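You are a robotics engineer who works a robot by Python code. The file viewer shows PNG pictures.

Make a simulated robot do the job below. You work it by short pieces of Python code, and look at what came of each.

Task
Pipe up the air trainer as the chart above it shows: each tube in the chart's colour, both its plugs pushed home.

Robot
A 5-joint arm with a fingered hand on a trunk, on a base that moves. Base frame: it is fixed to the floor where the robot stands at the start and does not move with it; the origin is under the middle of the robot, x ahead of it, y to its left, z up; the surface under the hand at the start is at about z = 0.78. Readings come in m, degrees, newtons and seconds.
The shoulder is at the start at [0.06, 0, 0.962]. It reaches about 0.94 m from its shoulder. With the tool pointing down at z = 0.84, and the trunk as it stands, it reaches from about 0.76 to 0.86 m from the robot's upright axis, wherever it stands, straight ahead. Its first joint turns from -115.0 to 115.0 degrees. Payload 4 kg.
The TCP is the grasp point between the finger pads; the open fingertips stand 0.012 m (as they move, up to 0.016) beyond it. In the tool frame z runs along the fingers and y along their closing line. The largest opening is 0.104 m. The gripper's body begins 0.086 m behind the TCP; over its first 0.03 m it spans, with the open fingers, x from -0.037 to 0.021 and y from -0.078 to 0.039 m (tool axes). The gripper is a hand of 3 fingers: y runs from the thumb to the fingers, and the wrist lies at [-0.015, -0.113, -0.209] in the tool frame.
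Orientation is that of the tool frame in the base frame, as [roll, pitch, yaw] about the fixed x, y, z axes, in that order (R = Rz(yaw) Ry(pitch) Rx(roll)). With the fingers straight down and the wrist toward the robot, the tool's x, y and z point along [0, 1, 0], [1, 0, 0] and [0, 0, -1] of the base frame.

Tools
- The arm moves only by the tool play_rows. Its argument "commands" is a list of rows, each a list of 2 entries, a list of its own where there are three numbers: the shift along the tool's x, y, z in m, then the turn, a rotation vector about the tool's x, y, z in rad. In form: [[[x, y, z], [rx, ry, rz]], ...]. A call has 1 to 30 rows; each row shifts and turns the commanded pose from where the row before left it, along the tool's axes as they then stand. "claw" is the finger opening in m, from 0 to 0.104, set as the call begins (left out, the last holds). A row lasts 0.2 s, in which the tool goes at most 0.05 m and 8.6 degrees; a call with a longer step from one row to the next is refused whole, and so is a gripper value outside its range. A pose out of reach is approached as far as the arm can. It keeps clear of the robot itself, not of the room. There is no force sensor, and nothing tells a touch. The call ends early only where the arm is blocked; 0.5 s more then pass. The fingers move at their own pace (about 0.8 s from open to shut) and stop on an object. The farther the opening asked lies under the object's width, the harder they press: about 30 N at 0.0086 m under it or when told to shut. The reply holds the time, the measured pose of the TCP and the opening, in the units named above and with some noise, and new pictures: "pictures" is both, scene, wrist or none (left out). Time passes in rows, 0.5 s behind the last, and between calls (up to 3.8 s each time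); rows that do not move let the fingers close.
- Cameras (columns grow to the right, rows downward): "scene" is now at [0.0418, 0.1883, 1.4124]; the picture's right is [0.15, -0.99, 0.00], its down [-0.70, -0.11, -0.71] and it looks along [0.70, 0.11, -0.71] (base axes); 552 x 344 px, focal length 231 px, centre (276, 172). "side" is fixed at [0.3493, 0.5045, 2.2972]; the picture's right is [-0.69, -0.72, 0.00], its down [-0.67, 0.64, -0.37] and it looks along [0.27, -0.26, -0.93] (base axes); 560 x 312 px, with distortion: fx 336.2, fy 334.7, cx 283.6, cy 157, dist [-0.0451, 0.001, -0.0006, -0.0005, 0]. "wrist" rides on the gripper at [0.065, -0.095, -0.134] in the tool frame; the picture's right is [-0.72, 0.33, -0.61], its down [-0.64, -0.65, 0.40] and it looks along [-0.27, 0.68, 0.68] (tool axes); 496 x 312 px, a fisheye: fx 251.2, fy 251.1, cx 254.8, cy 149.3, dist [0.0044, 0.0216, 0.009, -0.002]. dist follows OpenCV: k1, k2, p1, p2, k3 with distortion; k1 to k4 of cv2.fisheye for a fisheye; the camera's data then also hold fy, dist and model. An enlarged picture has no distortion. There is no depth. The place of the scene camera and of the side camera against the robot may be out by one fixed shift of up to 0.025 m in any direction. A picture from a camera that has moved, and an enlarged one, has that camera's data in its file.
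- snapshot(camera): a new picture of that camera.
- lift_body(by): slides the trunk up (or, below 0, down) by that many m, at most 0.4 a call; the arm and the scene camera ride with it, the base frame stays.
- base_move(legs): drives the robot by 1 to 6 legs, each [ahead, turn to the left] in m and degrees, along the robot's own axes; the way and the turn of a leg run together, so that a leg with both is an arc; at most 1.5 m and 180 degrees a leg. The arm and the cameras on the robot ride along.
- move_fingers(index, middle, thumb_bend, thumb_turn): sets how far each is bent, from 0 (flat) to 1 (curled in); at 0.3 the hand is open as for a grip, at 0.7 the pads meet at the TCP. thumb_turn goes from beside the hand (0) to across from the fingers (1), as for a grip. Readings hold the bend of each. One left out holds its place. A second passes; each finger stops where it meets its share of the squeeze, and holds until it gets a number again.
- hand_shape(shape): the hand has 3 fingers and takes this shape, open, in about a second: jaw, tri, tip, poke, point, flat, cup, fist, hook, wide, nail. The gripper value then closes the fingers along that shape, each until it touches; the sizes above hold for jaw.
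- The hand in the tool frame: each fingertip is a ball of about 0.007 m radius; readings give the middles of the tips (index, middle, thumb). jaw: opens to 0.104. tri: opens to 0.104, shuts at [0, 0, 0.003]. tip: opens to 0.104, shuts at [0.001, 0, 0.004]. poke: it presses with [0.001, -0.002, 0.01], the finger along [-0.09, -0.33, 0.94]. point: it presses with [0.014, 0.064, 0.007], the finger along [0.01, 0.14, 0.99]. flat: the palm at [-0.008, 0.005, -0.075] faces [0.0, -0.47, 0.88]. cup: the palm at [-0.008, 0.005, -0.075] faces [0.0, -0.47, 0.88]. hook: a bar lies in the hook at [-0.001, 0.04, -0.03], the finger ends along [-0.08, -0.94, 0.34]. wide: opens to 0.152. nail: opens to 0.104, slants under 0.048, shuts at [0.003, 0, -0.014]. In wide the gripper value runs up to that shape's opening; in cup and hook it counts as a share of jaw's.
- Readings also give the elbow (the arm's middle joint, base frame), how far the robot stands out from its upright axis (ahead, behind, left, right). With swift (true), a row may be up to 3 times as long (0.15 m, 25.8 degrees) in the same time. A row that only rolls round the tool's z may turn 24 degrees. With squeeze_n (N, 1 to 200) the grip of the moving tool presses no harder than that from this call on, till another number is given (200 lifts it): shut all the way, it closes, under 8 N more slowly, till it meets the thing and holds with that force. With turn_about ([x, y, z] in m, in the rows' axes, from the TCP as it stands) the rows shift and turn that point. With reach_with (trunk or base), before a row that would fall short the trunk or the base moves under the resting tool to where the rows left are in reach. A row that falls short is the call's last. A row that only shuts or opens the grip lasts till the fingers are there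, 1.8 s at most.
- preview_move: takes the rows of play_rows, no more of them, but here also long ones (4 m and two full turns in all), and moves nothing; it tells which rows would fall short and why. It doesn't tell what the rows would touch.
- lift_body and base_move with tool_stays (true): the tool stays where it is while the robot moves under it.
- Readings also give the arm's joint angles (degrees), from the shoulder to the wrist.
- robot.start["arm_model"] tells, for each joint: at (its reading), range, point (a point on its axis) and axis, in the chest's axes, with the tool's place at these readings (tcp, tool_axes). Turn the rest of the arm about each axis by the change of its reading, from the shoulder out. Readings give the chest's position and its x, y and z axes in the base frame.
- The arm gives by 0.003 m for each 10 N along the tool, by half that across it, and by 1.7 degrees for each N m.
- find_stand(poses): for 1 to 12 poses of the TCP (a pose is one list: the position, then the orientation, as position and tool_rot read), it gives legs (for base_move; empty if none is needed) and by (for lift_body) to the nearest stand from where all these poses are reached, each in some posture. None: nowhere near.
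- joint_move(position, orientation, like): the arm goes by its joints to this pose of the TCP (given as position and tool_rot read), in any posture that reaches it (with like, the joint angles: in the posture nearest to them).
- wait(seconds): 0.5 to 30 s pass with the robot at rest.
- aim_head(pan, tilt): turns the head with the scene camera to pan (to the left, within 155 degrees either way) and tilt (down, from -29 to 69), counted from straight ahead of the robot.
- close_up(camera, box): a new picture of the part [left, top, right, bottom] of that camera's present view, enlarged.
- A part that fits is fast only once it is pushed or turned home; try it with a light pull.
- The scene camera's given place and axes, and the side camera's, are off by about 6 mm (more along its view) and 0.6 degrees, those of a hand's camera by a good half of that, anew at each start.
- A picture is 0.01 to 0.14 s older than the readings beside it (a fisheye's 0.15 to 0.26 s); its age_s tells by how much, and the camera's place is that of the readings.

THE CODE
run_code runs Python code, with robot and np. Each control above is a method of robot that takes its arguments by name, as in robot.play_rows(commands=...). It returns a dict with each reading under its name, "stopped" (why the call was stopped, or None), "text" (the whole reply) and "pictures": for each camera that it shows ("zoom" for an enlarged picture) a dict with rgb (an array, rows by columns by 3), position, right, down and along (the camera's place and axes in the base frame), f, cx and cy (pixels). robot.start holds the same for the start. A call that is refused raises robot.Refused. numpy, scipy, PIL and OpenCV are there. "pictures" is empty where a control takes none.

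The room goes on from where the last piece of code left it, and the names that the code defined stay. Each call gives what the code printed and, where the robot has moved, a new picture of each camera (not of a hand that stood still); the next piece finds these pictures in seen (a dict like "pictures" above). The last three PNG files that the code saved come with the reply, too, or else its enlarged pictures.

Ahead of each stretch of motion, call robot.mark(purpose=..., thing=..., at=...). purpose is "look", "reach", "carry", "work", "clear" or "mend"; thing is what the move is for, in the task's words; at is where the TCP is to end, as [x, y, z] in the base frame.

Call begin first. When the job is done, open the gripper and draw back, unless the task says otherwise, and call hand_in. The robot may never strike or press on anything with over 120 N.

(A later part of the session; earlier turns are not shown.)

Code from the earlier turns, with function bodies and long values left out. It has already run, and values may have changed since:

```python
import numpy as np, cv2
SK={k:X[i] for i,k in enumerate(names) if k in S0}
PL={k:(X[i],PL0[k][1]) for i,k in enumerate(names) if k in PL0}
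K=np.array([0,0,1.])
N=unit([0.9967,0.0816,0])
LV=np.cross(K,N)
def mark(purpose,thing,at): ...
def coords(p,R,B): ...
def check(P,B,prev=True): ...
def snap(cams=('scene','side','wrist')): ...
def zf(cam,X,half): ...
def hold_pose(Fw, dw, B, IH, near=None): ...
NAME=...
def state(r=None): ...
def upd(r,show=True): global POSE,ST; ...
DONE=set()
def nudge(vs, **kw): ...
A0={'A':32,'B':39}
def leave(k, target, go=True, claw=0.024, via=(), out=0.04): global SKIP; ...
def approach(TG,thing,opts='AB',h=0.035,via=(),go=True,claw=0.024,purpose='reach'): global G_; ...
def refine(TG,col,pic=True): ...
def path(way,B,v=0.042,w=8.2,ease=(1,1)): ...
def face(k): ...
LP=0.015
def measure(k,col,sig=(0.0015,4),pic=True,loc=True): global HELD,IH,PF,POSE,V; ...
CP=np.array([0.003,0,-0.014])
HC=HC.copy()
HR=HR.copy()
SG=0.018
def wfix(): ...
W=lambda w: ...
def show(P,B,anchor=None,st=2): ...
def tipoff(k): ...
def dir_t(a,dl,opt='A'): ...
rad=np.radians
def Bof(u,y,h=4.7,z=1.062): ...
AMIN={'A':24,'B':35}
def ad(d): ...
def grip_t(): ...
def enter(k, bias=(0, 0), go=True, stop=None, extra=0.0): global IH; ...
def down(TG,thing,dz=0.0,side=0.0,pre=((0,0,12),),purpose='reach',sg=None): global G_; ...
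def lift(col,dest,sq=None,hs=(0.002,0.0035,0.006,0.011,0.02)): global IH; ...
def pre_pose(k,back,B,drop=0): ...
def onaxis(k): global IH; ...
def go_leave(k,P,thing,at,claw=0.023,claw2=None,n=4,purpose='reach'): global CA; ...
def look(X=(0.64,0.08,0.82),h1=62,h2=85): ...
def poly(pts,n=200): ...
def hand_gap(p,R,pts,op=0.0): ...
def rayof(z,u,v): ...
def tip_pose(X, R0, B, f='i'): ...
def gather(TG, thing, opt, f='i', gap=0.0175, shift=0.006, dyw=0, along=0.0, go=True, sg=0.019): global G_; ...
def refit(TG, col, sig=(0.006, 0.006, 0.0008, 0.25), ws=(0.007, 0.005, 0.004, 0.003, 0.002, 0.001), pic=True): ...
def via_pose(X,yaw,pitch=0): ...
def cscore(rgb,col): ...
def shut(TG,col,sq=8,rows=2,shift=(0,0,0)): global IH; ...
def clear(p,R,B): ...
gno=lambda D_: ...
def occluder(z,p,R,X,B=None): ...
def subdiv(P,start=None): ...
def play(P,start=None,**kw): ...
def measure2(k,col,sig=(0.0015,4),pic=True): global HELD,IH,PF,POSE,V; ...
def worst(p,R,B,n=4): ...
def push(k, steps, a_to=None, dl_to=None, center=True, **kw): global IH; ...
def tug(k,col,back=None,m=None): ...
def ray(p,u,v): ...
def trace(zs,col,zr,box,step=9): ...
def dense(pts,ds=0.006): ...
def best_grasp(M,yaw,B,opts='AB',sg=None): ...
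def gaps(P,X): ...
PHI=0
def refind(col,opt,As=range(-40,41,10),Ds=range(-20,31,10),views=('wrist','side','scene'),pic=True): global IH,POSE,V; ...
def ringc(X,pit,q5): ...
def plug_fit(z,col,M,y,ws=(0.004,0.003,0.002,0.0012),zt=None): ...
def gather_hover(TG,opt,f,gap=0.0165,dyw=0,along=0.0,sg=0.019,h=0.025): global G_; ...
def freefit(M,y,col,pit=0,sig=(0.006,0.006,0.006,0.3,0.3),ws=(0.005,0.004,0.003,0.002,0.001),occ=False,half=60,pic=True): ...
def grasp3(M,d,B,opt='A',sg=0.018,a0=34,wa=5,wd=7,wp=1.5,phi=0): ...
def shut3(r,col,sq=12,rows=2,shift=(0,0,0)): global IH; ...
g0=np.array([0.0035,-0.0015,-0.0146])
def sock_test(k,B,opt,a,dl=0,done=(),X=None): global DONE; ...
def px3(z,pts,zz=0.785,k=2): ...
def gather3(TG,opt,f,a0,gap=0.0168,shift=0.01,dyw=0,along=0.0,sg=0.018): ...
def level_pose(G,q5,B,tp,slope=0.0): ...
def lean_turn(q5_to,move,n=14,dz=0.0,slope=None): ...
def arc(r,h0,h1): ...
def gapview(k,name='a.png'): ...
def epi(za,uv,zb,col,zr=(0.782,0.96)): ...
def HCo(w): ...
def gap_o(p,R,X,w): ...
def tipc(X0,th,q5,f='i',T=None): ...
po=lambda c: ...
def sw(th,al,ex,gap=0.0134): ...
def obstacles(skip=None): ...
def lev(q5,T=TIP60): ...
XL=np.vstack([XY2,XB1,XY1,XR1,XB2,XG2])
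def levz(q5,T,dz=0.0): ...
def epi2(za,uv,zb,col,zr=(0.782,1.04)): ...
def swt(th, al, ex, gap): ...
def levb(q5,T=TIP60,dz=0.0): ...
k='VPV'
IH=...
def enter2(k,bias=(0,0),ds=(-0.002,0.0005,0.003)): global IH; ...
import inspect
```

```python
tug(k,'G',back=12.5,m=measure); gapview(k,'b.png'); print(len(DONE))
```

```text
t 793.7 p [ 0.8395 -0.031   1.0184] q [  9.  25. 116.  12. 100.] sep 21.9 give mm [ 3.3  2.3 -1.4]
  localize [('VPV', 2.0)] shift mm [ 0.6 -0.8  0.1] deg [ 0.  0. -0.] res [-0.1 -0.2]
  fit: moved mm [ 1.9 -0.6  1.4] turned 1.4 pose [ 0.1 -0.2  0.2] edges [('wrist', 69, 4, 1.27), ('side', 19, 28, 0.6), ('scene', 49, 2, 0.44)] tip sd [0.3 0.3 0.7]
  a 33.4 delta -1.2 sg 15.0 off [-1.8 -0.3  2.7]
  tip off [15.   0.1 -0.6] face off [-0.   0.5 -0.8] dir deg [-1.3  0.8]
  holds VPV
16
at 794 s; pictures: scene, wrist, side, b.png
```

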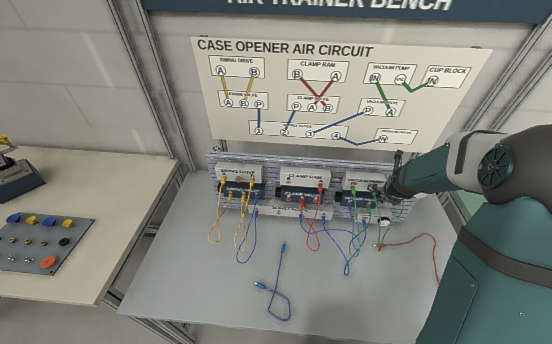

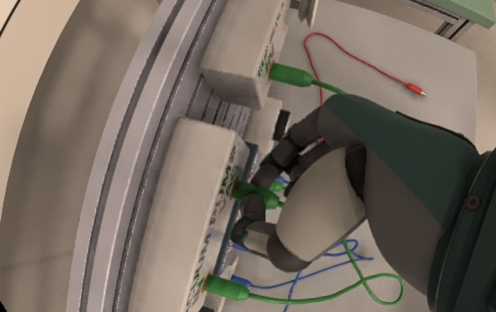

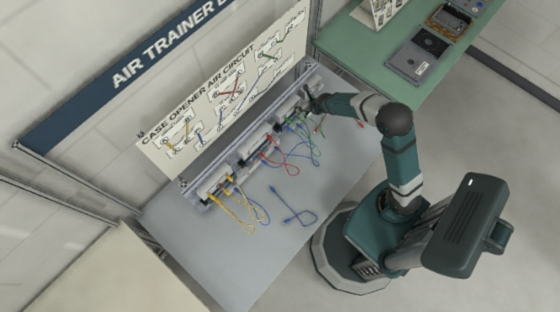

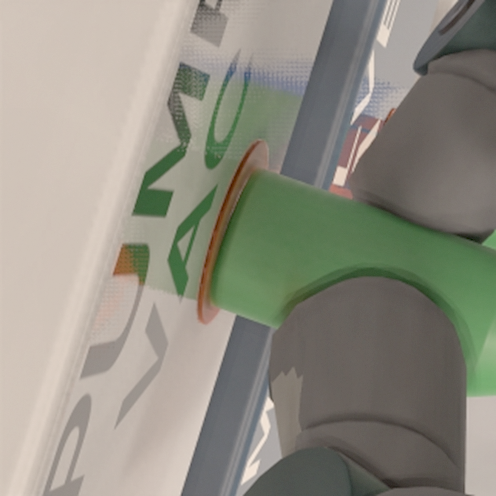

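```python
look((0.68,0.05,0.84),h1=72,h2=110)
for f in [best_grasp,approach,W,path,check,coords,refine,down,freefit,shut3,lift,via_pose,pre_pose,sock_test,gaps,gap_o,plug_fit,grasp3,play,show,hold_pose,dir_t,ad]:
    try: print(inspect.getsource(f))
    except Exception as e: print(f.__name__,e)
print(PL)
```

```text
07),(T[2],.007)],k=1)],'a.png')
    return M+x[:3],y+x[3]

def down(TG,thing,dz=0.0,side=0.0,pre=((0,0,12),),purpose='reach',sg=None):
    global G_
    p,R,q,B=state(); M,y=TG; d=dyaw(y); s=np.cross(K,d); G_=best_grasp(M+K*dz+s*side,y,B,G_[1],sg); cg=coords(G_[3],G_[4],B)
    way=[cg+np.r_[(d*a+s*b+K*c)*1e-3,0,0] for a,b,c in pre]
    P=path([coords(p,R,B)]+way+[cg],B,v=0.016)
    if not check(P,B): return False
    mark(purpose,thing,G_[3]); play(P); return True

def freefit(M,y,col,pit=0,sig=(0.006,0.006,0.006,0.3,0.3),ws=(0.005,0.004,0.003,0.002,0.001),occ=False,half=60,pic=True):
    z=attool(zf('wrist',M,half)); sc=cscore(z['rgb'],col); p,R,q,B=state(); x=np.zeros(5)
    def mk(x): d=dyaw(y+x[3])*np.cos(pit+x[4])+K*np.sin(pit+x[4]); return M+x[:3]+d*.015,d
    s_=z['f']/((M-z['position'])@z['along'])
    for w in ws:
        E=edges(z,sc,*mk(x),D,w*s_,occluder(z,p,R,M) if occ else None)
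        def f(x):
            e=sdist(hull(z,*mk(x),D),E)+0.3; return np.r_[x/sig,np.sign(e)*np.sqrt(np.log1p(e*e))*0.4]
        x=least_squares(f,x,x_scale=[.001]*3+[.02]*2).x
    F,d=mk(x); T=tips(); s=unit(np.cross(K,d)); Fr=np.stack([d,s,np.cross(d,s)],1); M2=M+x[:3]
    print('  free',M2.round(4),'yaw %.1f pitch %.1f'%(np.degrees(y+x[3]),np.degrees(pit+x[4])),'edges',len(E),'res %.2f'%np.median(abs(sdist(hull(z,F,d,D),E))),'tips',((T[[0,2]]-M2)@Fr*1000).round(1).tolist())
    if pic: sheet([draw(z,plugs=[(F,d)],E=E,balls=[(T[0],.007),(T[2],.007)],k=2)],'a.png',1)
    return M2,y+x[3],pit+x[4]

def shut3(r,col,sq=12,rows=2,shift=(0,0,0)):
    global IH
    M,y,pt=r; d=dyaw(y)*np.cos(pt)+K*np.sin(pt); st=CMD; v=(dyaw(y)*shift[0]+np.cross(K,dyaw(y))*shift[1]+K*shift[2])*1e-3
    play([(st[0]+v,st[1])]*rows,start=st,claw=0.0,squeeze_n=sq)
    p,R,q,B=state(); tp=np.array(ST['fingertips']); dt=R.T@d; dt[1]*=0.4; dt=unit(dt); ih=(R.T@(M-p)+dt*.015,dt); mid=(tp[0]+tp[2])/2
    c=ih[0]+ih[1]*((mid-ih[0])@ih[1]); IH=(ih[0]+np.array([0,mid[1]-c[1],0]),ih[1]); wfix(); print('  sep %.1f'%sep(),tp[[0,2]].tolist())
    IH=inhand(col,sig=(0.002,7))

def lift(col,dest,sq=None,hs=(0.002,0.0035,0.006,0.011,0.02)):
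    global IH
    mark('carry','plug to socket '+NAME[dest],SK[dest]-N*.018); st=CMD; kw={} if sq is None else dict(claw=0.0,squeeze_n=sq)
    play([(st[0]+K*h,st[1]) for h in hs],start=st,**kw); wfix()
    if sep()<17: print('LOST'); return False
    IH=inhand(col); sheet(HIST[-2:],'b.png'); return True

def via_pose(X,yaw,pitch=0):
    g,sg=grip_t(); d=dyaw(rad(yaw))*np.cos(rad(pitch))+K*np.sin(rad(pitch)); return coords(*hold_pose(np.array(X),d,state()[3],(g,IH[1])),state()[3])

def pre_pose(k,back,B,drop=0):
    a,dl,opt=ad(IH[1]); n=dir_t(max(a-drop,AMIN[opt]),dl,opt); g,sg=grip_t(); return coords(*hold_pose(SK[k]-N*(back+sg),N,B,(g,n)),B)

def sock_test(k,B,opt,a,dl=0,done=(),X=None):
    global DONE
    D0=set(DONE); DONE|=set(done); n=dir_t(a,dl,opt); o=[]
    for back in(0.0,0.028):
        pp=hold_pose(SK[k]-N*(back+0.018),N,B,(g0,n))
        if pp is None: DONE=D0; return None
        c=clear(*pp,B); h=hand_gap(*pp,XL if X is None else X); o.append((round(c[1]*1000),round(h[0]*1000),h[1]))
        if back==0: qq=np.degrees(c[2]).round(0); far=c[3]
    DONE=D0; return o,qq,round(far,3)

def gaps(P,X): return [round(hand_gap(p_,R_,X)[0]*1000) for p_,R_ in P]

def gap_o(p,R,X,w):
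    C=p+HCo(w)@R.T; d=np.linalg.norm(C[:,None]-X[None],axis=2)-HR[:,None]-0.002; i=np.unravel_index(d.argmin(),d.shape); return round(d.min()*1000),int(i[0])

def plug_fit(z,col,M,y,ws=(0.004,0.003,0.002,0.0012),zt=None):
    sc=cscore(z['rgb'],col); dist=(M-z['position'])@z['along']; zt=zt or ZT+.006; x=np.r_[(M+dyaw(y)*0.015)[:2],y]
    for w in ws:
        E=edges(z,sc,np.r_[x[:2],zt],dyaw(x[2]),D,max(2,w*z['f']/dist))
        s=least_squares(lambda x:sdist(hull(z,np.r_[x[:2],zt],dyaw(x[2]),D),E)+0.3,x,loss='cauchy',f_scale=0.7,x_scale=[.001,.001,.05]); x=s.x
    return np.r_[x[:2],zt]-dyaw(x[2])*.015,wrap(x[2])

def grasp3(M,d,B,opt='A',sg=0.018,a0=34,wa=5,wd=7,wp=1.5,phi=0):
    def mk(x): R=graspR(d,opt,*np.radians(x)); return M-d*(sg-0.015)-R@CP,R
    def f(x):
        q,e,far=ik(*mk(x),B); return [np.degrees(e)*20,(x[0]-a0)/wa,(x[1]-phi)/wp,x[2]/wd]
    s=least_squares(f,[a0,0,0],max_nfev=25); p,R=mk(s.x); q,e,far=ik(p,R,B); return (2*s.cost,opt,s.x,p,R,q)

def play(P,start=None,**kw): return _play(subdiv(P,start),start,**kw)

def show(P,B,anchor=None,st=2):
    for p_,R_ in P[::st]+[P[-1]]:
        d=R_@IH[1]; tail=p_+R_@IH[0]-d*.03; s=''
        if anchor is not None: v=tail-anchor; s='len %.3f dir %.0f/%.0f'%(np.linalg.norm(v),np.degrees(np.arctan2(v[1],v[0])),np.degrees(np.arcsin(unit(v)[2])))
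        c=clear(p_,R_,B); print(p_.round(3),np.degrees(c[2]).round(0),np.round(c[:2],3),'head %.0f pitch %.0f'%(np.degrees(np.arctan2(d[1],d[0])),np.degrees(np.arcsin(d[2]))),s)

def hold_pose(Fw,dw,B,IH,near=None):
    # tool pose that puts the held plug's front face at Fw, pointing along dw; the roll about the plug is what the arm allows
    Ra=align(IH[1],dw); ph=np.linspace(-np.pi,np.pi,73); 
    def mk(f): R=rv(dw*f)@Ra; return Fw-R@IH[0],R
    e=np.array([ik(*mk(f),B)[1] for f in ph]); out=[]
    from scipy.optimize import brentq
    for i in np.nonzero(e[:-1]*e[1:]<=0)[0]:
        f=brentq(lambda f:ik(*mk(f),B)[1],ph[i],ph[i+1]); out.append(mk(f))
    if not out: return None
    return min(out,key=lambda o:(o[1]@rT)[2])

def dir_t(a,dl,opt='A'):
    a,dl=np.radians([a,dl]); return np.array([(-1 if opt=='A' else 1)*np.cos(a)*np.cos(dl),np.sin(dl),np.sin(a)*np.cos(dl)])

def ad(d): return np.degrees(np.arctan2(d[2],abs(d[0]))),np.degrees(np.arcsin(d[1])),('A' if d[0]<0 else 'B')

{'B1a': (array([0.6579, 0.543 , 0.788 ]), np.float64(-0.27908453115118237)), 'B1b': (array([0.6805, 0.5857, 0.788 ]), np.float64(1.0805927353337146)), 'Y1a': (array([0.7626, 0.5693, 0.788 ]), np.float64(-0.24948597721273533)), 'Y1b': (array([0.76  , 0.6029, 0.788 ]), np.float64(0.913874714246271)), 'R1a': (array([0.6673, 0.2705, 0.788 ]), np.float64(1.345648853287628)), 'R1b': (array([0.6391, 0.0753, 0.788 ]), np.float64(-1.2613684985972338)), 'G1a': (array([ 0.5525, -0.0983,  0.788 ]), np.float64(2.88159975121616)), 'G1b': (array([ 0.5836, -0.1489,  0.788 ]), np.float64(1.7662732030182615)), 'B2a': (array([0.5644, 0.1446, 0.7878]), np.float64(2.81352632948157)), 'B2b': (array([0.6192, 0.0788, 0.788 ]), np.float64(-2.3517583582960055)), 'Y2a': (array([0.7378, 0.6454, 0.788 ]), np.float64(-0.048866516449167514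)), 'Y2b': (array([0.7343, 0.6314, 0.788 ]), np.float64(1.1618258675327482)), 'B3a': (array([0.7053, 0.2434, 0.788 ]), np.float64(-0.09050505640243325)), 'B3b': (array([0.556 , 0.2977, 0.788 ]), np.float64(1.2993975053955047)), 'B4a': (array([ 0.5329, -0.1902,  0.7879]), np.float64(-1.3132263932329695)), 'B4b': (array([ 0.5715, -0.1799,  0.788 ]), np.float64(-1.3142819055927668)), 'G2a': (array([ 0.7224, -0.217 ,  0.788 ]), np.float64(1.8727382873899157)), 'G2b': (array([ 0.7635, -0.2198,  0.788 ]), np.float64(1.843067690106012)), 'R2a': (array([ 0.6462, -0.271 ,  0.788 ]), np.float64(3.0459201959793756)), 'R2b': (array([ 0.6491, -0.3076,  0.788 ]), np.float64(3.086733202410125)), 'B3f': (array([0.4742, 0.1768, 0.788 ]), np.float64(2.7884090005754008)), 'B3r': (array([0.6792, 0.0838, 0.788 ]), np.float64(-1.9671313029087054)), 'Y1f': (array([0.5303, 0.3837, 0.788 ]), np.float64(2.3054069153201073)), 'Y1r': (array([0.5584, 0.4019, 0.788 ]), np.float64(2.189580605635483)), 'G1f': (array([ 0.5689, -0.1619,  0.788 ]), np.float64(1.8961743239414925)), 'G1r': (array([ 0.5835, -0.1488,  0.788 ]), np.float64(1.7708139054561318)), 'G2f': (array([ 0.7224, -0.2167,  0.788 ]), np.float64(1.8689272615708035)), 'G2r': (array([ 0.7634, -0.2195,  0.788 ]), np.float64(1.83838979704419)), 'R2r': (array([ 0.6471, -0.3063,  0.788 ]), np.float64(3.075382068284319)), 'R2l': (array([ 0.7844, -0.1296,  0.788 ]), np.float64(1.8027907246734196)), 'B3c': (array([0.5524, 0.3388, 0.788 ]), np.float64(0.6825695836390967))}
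at 794 s; pictures: a.png, b.png, c.png
```

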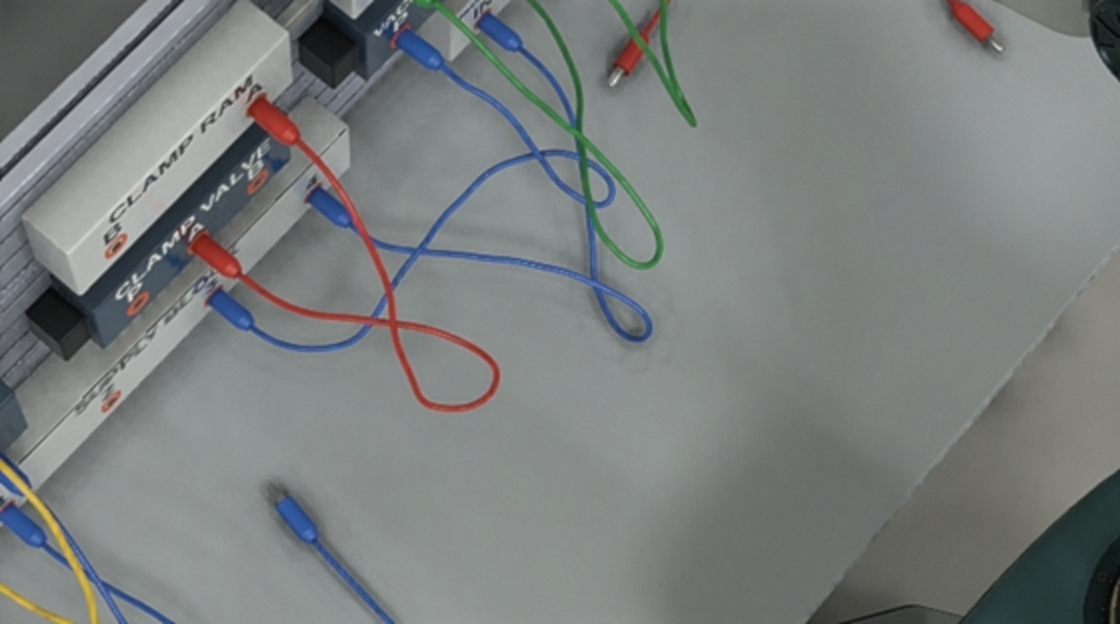

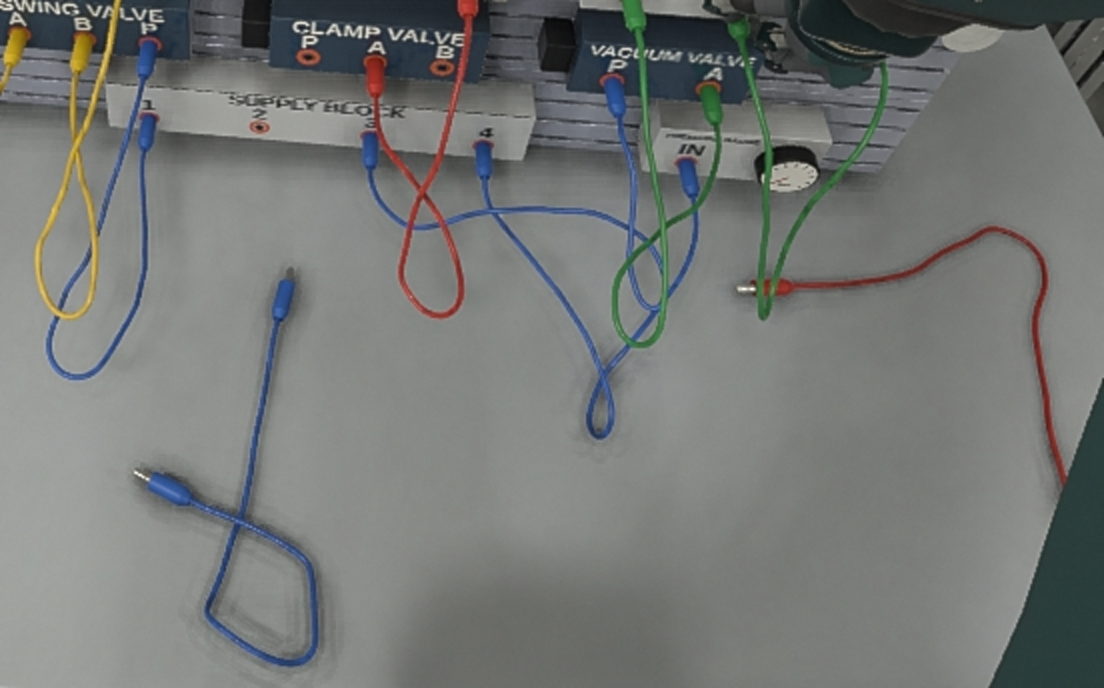

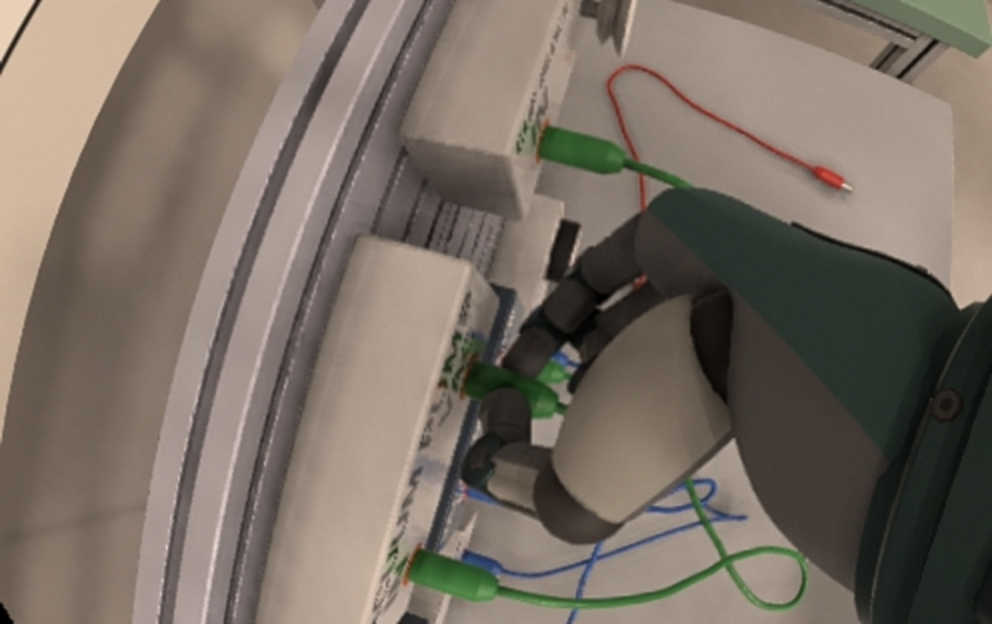

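```python
p,R,q,B=state(); print(B,np.degrees(B[3]),coords(p,R,B),np.degrees(coords(p,R,B)[3:]))
for kk,opt,done in (('S2','A',()),('S2','B',()),('CVP','A',('S2',)),('CVP','B',('S2',))):
    for a in (26,30,34,38,42):
        for dl in (-8,0,8):
            print(kk,opt,a,dl,sock_test(kk,B,opt,a,dl,done))
for y in (0.1,0.18,0.25):
    Bt=Bof(0.23,y,z=1.182)
    for a in (30,34,38): print('stand',y,a,sock_test('CVP',Bt,'B',a,0,('S2',)))
```

```text
[0.2268 0.013  1.1811 0.0238] 1.3637911494488433 [ 0.8402 -0.032   1.0187  2.6778  1.7442] [153.4285  99.936 ]
S2 A 26 -8 ([(4, 19, 11), (23, 15, 3)], array([-28.,  58.,  88.,  17., -87.]), 0)
S2 A 26 0 ([(1, 20, 11), (18, 15, 3)], array([-28.,  56.,  92.,   8., -80.]), 0)
S2 A 26 8 ([(-4, 21, 11), (17, 16, 3)], array([-28.,  55.,  96.,  -0., -72.]), 0)
S2 A 30 -8 ([(4, 20, 11), (24, 15, 3)], array([-28.,  57.,  91.,  12., -89.]), 0)
S2 A 30 0 ([(2, 21, 11), (19, 15, 3)], array([-28.,  56.,  95.,   3., -82.]), 0)
S2 A 30 8 ([(-2, 22, 3), (17, 16, 3)], array([-28.,  55.,  99.,  -6., -74.]), 0)
S2 A 34 -8 ([(5, 22, 11), (26, 16, 3)], array([-29.,  56.,  94.,   7., -91.]), 0)
S2 A 34 0 ([(4, 21, 3), (20, 15, 3)], array([-28.,  55.,  98.,  -3., -84.]), 0)
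S2 A 34 8 ([(-1, 22, 3), (18, 16, 3)], array([-28.,  55., 102., -12., -76.]), 0)
S2 A 38 -8 ([(5, 22, 3), (27, 16, 3)], array([-29.,  55.,  97.,   1., -94.]), 0)
S2 A 38 0 ([(6, 21, 3), (21, 15, 3)], array([-28.,  55., 101.,  -9., -86.]), 0)
S2 A 38 8 ([(1, 22, 3), (18, 16, 3)], array([-28.,  55., 104., -18., -78.]), 0)
S2 A 42 -8 ([(5, 23, 3), (29, 17, 3)], array([-29.,  55.,  99.,  -4., -96.]), 0)
S2 A 42 0 ([(7, 21, 3), (22, 15, 3)], array([-28.,  55., 103., -14., -88.]), 0)
S2 A 42 8 ([(2, 22, 3), (19, 16, 3)], array([-28.,  55., 106., -24., -79.]), 0)
S2 B 26 -8 ([(-19, 18, 4), (8, 21, 4)], array([-25.,  55.,  99.,  10., 135.]), 0)
S2 B 26 0 ([(-6, 14, 4), (22, 17, 4)], array([-25.,  55., 102.,   1., 129.]), 0)
S2 B 26 8 ([(8, 12, 4), (17, 13, 4)], array([-24.,  55., 105.,  -8., 123.]), 0)
S2 B 30 -8 ([(-10, 16, 4), (18, 22, 4)], array([-25.,  55., 101.,   4., 139.]), 0)
S2 B 30 0 ([(4, 12, 4), (23, 17, 4)], array([-25.,  55., 105.,  -5., 133.]), 0)
S2 B 30 8 ([(9, 9, 4), (18, 13, 4)], array([-25.,  56., 107., -14., 127.]), 0)
S2 B 34 -8 ([(0, 16, 4), (28, 24, 4)], array([-26.,  55., 103.,  -1., 142.]), 0)
S2 B 34 0 ([(12, 11, 4), (24, 19, 4)], array([-25.,  55., 106., -10., 137.]), 0)
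S2 B 34 8 ([(8, 8, 4), (19, 15, 4)], array([-25.,  56., 109., -19., 131.]), 0)
S2 B 38 -8 ([(9, 17, 4), (33, 27, 4)], array([-26.,  55., 105.,  -6., 146.]), 0)
S2 B 38 0 ([(12, 12, 4), (27, 23, 4)], array([-25.,  56., 108., -16., 141.]), 0)
S2 B 38 8 ([(7, 9, 4), (22, 19, 4)], array([-25.,  57., 110., -25., 135.]), 0)
S2 B 42 -8 ([(9, 19, 4), (36, 31, 4)], array([-26.,  55., 106., -11., 150.]), 0)
S2 B 42 0 ([(13, 15, 4), (31, 27, 4)], array([-26.,  57., 109., -21., 145.]), 0)
S2 B 42 8 ([(9, 12, 4), (26, 23, 13)], array([-25.,  59., 111., -31., 140.]), 0)
CVP A 26 -8 ([(4, 28, 5), (22, 25, 5)], array([-25.,  45.,  94.,  24., -90.]), 0)
CVP A 26 0 ([(1, 24, 5), (20, 24, 5)], array([-25.,  43.,  99.,  16., -83.]), 0)
CVP A 26 8 ([(-4, 19, 5), (17, 22, 5)], array([-25.,  42., 103.,   8., -76.]), 0)
CVP A 30 -8 ([(4, 28, 5), (22, 25, 5)], array([-25.,  43.,  98.,  19., -92.]), 0)
CVP A 30 0 ([(2, 23, 5), (20, 23, 5)], array([-25.,  42., 102.,  11., -85.]), 0)
CVP A 30 8 ([(-2, 18, 5), (16, 22, 5)], array([-25.,  41., 106.,   2., -78.]), 0)
CVP A 34 -8 ([(5, 28, 5), (22, 26, 5)], array([-25.,  42., 101.,  14., -95.]), 0)
CVP A 34 0 ([(4, 23, 5), (20, 23, 5)], array([-25.,  41., 105.,   5., -87.]), 0)
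CVP A 34 8 ([(-1, 18, 5), (16, 21, 5)], array([-25.,  40., 108.,  -3., -79.]), 0)
CVP A 38 -8 ([(5, 28, 5), (22, 26, 5)], array([-26.,  42., 103.,   9., -97.]), 0)
CVP A 38 0 ([(6, 23, 5), (19, 23, 5)], array([-25.,  41., 107.,  -0., -90.]), 0)
CVP A 38 8 ([(1, 17, 5), (15, 21, 5)], array([-25.,  40., 111.,  -9., -81.]), 0)
CVP A 42 -8 ([(5, 28, 5), (23, 26, 5)], array([ -26.,   41.,  106.,    4., -100.]), 0)
CVP A 42 0 ([(7, 22, 5), (19, 23, 5)], array([-25.,  40., 110.,  -5., -92.]), 0)
CVP A 42 8 ([(2, 17, 5), (15, 20, 5)], array([-25.,  40., 113., -15., -83.]), 0)
CVP B 26 -8 ([(2, 2, 10), (12, 5, 3)], array([-22.,  41., 105.,  18., 132.]), 0)
CVP B 26 0 ([(1, -5, 10), (10, 6, 11)], array([-21.,  40., 109.,   9., 126.]), 0)
CVP B 26 8 ([(0, -7, 10), (8, 0, 10)], array([-21.,  40., 112.,   1., 119.]), 0)
CVP B 30 -8 ([(3, 2, 10), (15, 9, 3)], array([-22.,  40., 108.,  13., 135.]), 0)
CVP B 30 0 ([(2, -6, 10), (13, 5, 11)], array([-22.,  40., 112.,   4., 129.]), 0)
CVP B 30 8 ([(0, -12, 10), (11, 0, 10)], array([-21.,  40., 115.,  -5., 123.]), 0)
CVP B 34 -8 ([(7, 3, 10), (19, 9, 11)], array([-22.,  40., 110.,   8., 139.]), 0)
CVP B 34 0 ([(4, -4, 10), (16, 5, 11)], array([-22.,  40., 114.,  -2., 133.]), 0)
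CVP B 34 8 ([(2, -7, 10), (14, 3, 11)], array([-21.,  41., 116., -11., 127.]), 0)
CVP B 38 -8 ([(6, 4, 4), (22, 10, 11)], array([-22.,  40., 112.,   3., 142.]), 0)
CVP B 38 0 ([(4, 1, 10), (20, 6, 4)], array([-22.,  40., 115.,  -7., 137.]), 0)
CVP B 38 8 ([(4, -2, 10), (18, 1, 4)], array([-22.,  41., 118., -16., 131.]), 0)
CVP B 42 -8 ([(4, 0, 4), (26, 10, 4)], array([-23.,  40., 114.,  -2., 146.]), 0)
CVP B 42 0 ([(2, -5, 4), (24, 4, 4)], array([-22.,  41., 117., -12., 141.]), 0)
CVP B 42 8 ([(1, -6, 4), (22, -2, 4)], array([-22.,  42., 120., -22., 135.]), 0)
stand 0.1 30 ([(2, -3, 10), (10, 4, 3)], array([ -9.,  38., 116.,   2., 119.]), 0)
stand 0.1 34 ([(4, -3, 10), (12, 8, 3)], array([ -9.,  38., 118.,  -3., 122.]), 0)
stand 0.1 38 ([(6, -1, 10), (16, 8, 11)], array([ -9.,  38., 120.,  -8., 126.]), 0)
stand 0.18 30 ([(1, 1, 10), (7, 0, 3)], array([  0.,  37., 117.,   2., 109.]), 0)
stand 0.18 34 ([(3, 0, 10), (9, 3, 3)], array([  0.,  37., 119.,  -3., 112.]), 0)
stand 0.18 38 ([(5, 0, 10), (12, 6, 3)], array([  0.,  37., 121.,  -8., 115.]), 0)
stand 0.25 30 ([(-2, 0, 3), (4, -3, 3)], array([  8.,  37., 116.,   3., 100.]), 0)
stand 0.25 34 ([(0, 1, 3), (6, -1, 3)], array([  8.,  37., 118.,  -2., 103.]), 0)
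stand 0.25 38 ([(1, 3, 10), (9, 1, 3)], array([  8.,  37., 120.,  -7., 106.]), 0)
at 794 s; pictures: none, as the robot has not moved
```

```python
for a in (26,30,34,38,42):
    for dl in (-4,0,8):
        print('S2 after CVP',a,dl,sock_test('S2',B,'B',a,dl,('CVP',)))
print(HC.round(3)); print(HR); print(g0,A0,SG,PHI,CP)
print({kk:SK[kk].round(4) for kk in SK})
for key in('B3a','B3b'):
    M_,y_=PL[key]; r1=plug_fit(zf('scene',M_,14),'B',M_,y_); r2=plug_fit(zf('side',M_,12),'B',M_,y_); print(key,r1[0].round(4),np.degrees(r1[1]),r2[0].round(4),np.degrees(r2[1]))
    for opt in 'AB':
        g_=best_grasp(M_,y_,B,opt); print(opt,round(g_[0],1),g_[2].round(1),np.degrees(g_[5]).round(0))
```

```text
S2 after CVP 26 -4 ([(-13, 16, 4), (15, 19, 4)], array([-25.,  55., 101.,   5., 132.]), 0)
S2 after CVP 26 0 ([(-6, 14, 4), (22, 17, 4)], array([-25.,  55., 102.,   1., 129.]), 0)
S2 after CVP 26 8 ([(8, 12, 4), (17, 13, 4)], array([-24.,  55., 105.,  -8., 123.]), 0)
S2 after CVP 30 -4 ([(-3, 14, 4), (24, 20, 4)], array([-25.,  55., 103.,  -0., 136.]), 0)
S2 after CVP 30 0 ([(4, 12, 4), (23, 17, 4)], array([-25.,  55., 105.,  -5., 133.]), 0)
S2 after CVP 30 8 ([(9, 9, 4), (18, 13, 4)], array([-25.,  56., 107., -14., 127.]), 0)
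S2 after CVP 34 -4 ([(7, 13, 4), (27, 22, 4)], array([-25.,  55., 105.,  -6., 140.]), 0)
S2 after CVP 34 0 ([(12, 11, 4), (24, 19, 4)], array([-25.,  55., 106., -10., 137.]), 0)
S2 after CVP 34 8 ([(8, 8, 4), (19, 15, 4)], array([-25.,  56., 109., -19., 131.]), 0)
S2 after CVP 38 -4 ([(12, 14, 4), (29, 25, 4)], array([-26.,  55., 106., -11., 144.]), 0)
S2 after CVP 38 0 ([(12, 12, 4), (27, 23, 4)], array([-25.,  56., 108., -16., 141.]), 0)
S2 after CVP 38 8 ([(7, 9, 4), (22, 19, 4)], array([-25.,  57., 110., -25., 135.]), 0)
S2 after CVP 42 -4 ([(12, 17, 4), (32, 29, 4)], array([-26.,  56., 108., -16., 148.]), 0)
S2 after CVP 42 0 ([(13, 15, 4), (31, 27, 4)], array([-26.,  57., 109., -21., 145.]), 0)
S2 after CVP 42 8 ([(9, 12, 4), (26, 23, 13)], array([-25.,  59., 111., -31., 140.]), 0)
[[ 0.003  0.019 -0.014]
 [ 0.002 -0.019 -0.014]
 [ 0.002  0.033 -0.02 ]
 [ 0.001  0.05  -0.044]
 [ 0.01   0.026 -0.085]
 [ 0.001 -0.038 -0.019]
 [ 0.    -0.045 -0.048]
 [ 0.    -0.045 -0.075]
 [-0.01   0.004 -0.031]
 [-0.013  0.033 -0.031]
 [-0.015  0.035 -0.075]
 [-0.008  0.008 -0.097]
 [-0.009 -0.025 -0.113]
 [-0.014 -0.06  -0.138]
 [-0.015 -0.085 -0.172]
 [-0.015 -0.113 -0.209]
 [ 0.072 -0.102 -0.143]
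 [ 0.035 -0.09  -0.15 ]]
[0.007  0.008  0.0085 0.011  0.013  0.0085 0.012  0.018  0.009  0.0095 0.011  0.024  0.03   0.034  0.038  0.043  0.019  0.01  ]
[ 0.0035 -0.0015 -0.0146] {'A': 34, 'B': 35} 0.018 0 [ 0.003  0.    -0.014]
{'SDA': array([0.8086, 0.4766, 1.0293]), 'SDB': array([0.8168, 0.377 , 1.0294]), 'CRB': array([0.827 , 0.2523, 1.0293]), 'CRA': array([0.8359, 0.1427, 1.0293]), 'VPI': array([0.8449, 0.0332, 1.0293]), 'VPV': array([ 0.8506, -0.0365,  1.0293]), 'CUP': array([ 0.8577, -0.1231,  1.0293]), 'SVA': array([0.8094, 0.4668, 0.9344]), 'SVB': array([0.8135, 0.4169, 0.9344]), 'SVP': array([0.8176, 0.3671, 0.9344]), 'CVP': array([0.8274, 0.2474, 0.9344]), 'CVA': array([0.8315, 0.1976, 0.9344]), 'CVB': array([0.8355, 0.1477, 0.9343]), 'VVP': array([0.8457, 0.0232, 0.9344]), 'VVA': array([ 0.8514, -0.0464,  0.9344]), 'S1': array([0.8172, 0.3721, 0.8393]), 'S2': array([0.8245, 0.2824, 0.8393]), 'S3': array([0.8318, 0.1926, 0.8394]), 'S4': array([0.8393, 0.1029, 0.8394]), 'PG': array([ 0.8522, -0.0564,  0.8393])}
B3a [0.7051 0.2432 0.788 ] -5.076437792235382 [0.7054 0.2435 0.788 ] -5.3435440721822225
A 4.8 [ 40.2  -1.4 -13.2] [-29.  62. 124. -57. -56.]
B 187.7 [ 29.8  -6.  -82.8] [ -31.   95.   32.  105. -141.]
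B3b [0.5561 0.2979 0.788 ] 74.4066786130793 [0.556  0.2977 0.788 ] 74.40643081604507
A 176.2 [-7.1 -9.5 53.5] [ -49.   61.   99.   49. -165.]
B 6.0 [41.2  1.4 15.1] [-40.  70. 136. -78.  57.]
at 794 s; pictures: 4272_zoom.png, 4273_zoom.png, 4274_zoom.png
```

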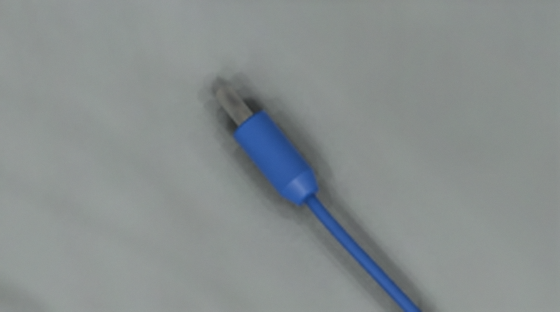

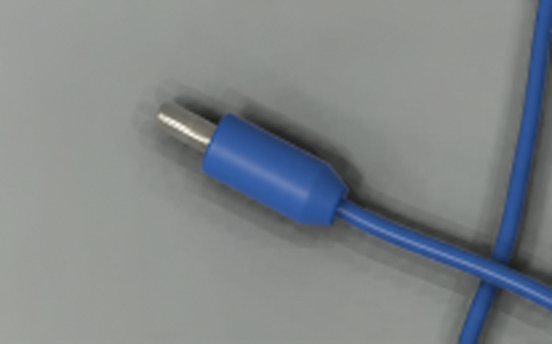

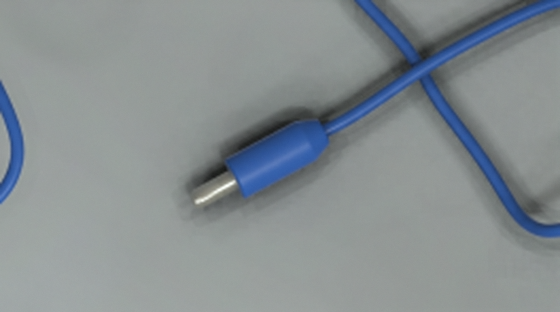

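```python
p,R,q,B=state(); TG=(np.array([0.7052,0.2433,0.788]),rad(-5.2))
G_=best_grasp(*TG,B,'A'); cg=coords(G_[3],G_[4],B); print(G_[2].round(1),cg[:3].round(4),np.degrees(cg[3:]))
tgt=cg+[-0.004,0,0.03,0,0]
via=[W([0.76,0.0,1.075,146,70]),W([0.69,0.12,1.02,135,5]),W([0.675,0.225,0.92,129,-48])]
P=leave('VPV',tgt,go=False,via=via)
print(gaps(P,XL)); show(P,B)
print(hand_gap(G_[3],G_[4],XL))
```

```text
[ 40.2  -1.4 -13.2] [0.7129 0.2398 0.7792] [128.6713 -55.6921]
rows 29 min table 0.032 panel 0.008 far 0.000 qmin [-30.   4. 116. -56. -56.] qmax [ 12.  56. 146.  14. 100.]
every row is in reach
[42, 53, 73, 74, 73, 72, 72, 66, 61, 57, 54, 52, 54, 57, 63, 62, 52, 45, 43, 45, 48, 54, 52, 51, 46, 34, 36, 37, 35]
[ 0.84  -0.032  1.019] [  9.  25. 116.  12. 100.] [ 0.222 -0.003] head 3 pitch 1 
[ 0.8   -0.047  1.05 ] [ 12.  16. 123.  14.  98.] [0.255 0.026] head 3 pitch 1 
[ 0.776 -0.024  1.069] [ 10.  10. 129.  10.  84.] [0.277 0.038] head 17 pitch 2 
[ 0.76  -0.     1.075] [  8.   7. 132.   7.  70.] [0.289 0.048] head 31 pitch 1 
[0.742 0.024 1.071] [  5.   5. 136.   2.  57.] [0.292 0.06 ] head 45 pitch -2 
[0.724 0.048 1.062] [  2.   4. 140.  -3.  43.] [0.287 0.055] head 58 pitch -7 
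[0.709 0.072 1.05 ] [ -2.   4. 143.  -8.  30.] [0.277 0.063] head 71 pitch -14 
[0.698 0.096 1.035] [ -6.   5. 145. -13.  18.] [0.26  0.069] head 83 pitch -21 
[0.69 0.12 1.02] [-11.   8. 146. -19.   5.] [0.243 0.054] head 95 pitch -30 
[0.685 0.145 1.005] [-15.  11. 146. -24.  -8.] [0.227 0.061] head 107 pitch -39 
[0.681 0.17  0.988] [-20.  15. 146. -30. -20.] [0.21 0.08] head 119 pitch -48 
[0.677 0.196 0.966] [-24.  21. 146. -36. -33.] [0.188 0.101] head 133 pitch -58 
[0.675 0.222 0.929] [-29.  31. 143. -45. -46.] [0.151 0.107] head 152 pitch -68 
[0.694 0.237 0.851] [-30.  48. 134. -54. -54.] [0.074 0.1  ] head 168 pitch -73 
[0.709 0.24  0.809] [-29.  56. 128. -56. -56.] [0.032 0.086] head 171 pitch -73 
[0.709 0.24  0.809] [-29.  56. 128. -56. -56.] [0.032 0.086] head 171 pitch -73 
(np.float64(0.039008459011592306), 13)
at 794 s; pictures: scene, wrist, side
```

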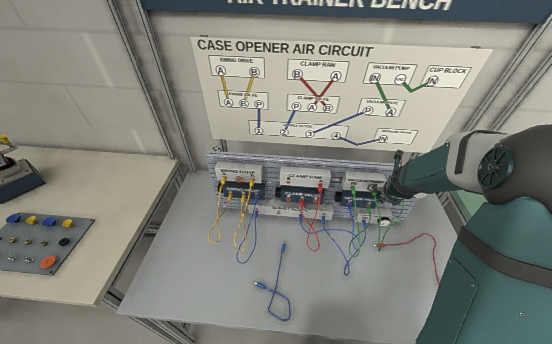

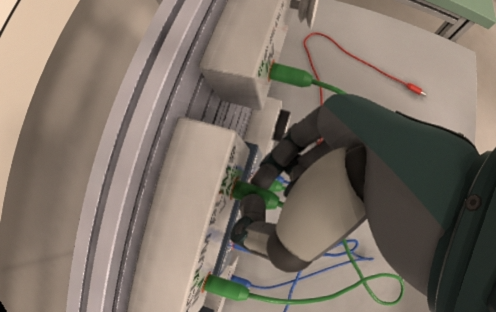

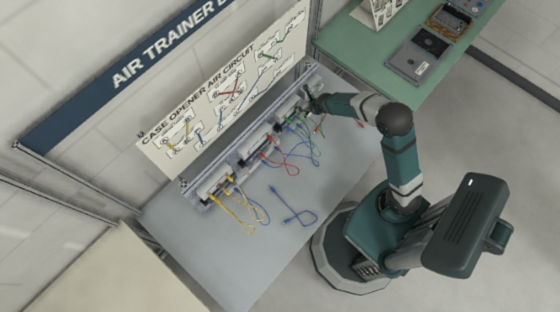

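```python
via=[W([0.77,0.0,1.08,146,70]),W([0.71,0.12,1.025,136,5]),W([0.69,0.225,0.925,129,-48])]
P=leave('VPV',tgt,go=False,via=via); g=gaps(P,XL); print(g)
if min(g)>20 and check(P,B):
    go_leave('VPV',P,'blue tube plug for supply block 2',G_[3])
    upd(robot.wait(seconds=0.5),show=False); TG=refine(TG,'B'); print(TG)
```

```text
rows 29 min table 0.032 panel 0.009 far 0.000 qmin [-29.   5. 116. -56. -56.] qmax [ 12.  56. 143.  14. 100.]
every row is in reach
[42, 53, 73, 75, 74, 74, 73, 67, 61, 57, 53, 51, 53, 55, 61, 53, 43, 36, 35, 37, 42, 44, 43, 44, 38, 29, 33, 38, 35]
rows 29 min table 0.032 panel -0.003 far 0.000 qmin [-29.   5. 116. -56. -56.] qmax [ 12.  56. 143.  14. 100.]
every row is in reach
  t 801.1 p [0.7084 0.2405 0.8082] q [-29.  56. 127. -55. -55.] sep 38.5 give mm [-0.5  0.7 -1. ]
  refine mm [-0.8  0.6 -1.2] deg 0.4 edges 90 res 0.47
(array([0.7044, 0.2439, 0.7868]), np.float64(-0.08344348196304588))
at 802 s; pictures: scene, wrist, side, a.png
```

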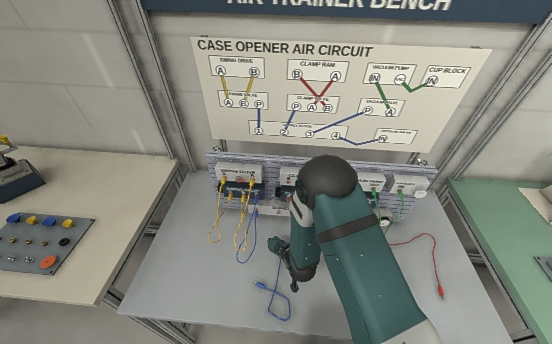

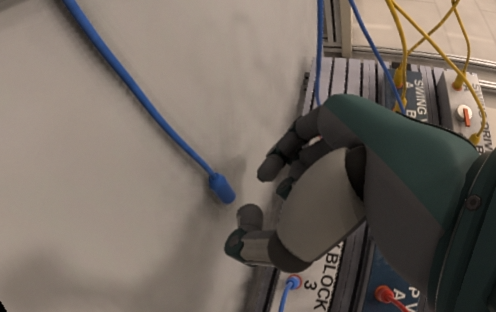

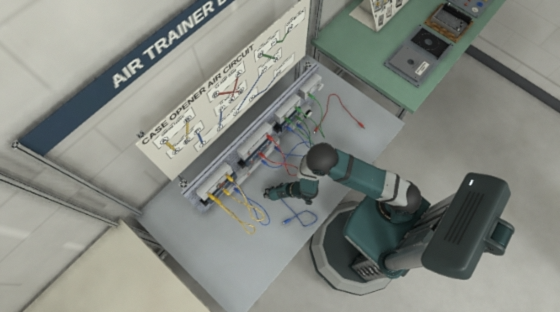

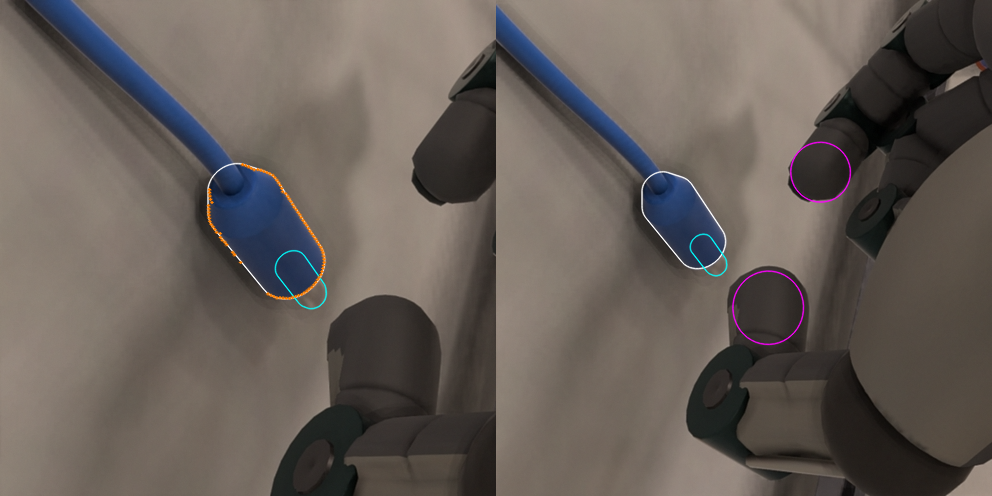

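```python
k='S2'
if down(TG,'blue tube plug for supply block 2',dz=-0.0005,sg=0.018,pre=()):
    upd(robot.wait(seconds=0.5),show=False); snap(('wrist',)); r=freefit(TG[0],TG[1],'B',0,occ=True); print(G_[2].round(1))
```

```text
rows 4 min table 0.000 panel 0.085 far 0.000 qmin [-29.  58. 124. -57. -56.] qmax [-29.  62. 127. -56. -55.]
every row is in reach
  t 802.8 p [0.7129 0.2406 0.7789] q [-29.  62. 124. -57. -56.] sep 38.1 give mm [0.8 0.1 1.3]
  free [0.7056 0.2445 0.7869] yaw -5.0 pitch -0.2 edges 56 res 0.51 tips [[0.8, 17.6, 0.7], [-8.1, -19.4, 2.8]]
[ 40.3  -1.4 -13.4]
at 803 s; pictures: scene, wrist, side, a.png
```

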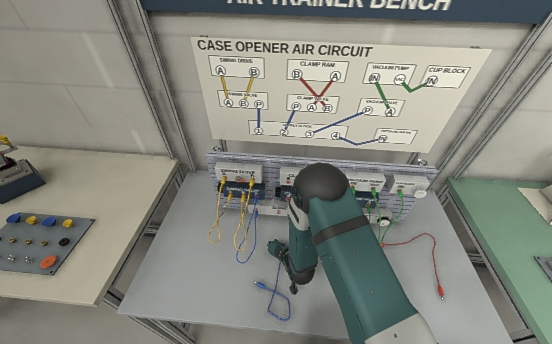

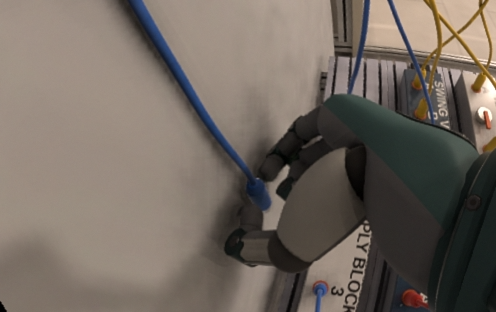

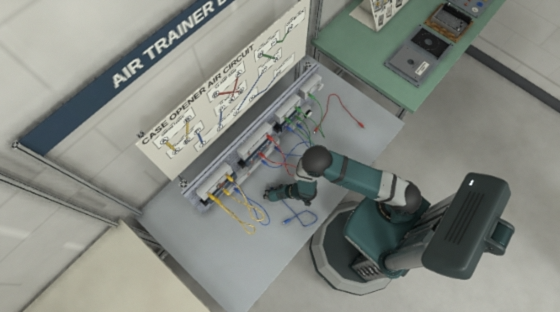

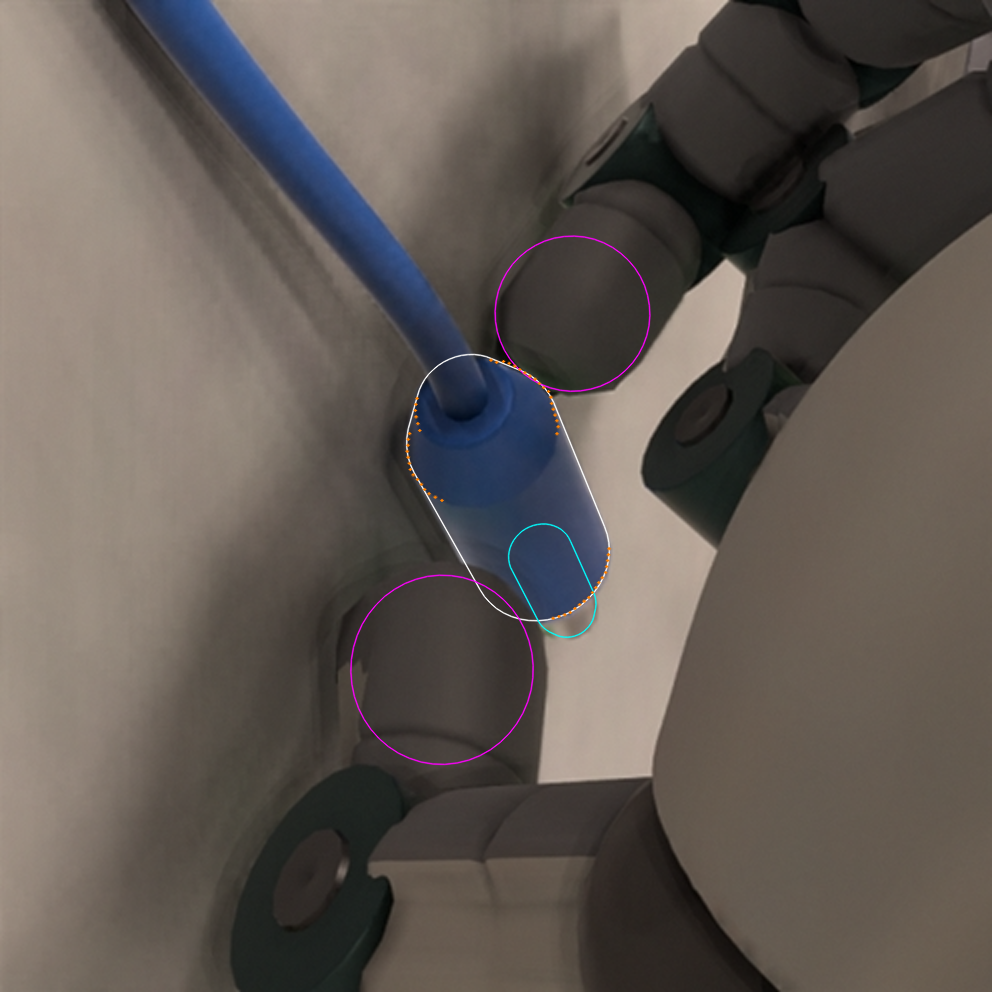

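```python
shut3(r,'B',sq=12,shift=(1.3,0.6,0))
```

```text
t 804.1 p [0.714  0.2429 0.7794] q [-29.  62. 123. -56. -56.] sep 25.9 give mm [0.7 1.9 1.8]
  sep 25.9 [[0.0032, 0.0115, -0.0144], [0.0021, -0.0144, -0.0147]]
  fit: moved mm [-0.1  0.2 -0.4] turned 2.0 pose [ 0.6 -0.7  0.1] edges [('wrist', 47, 4, 1.19), ('side', 21, 1, 0.41), ('scene', 18, 2, 0.59)] tip sd [0.3 0.5 0.9]
  a 39.4 delta 7.2 sg 17.7 off [1.  0.2 1.2]
at 804 s; pictures: scene, wrist, side, a.png
```

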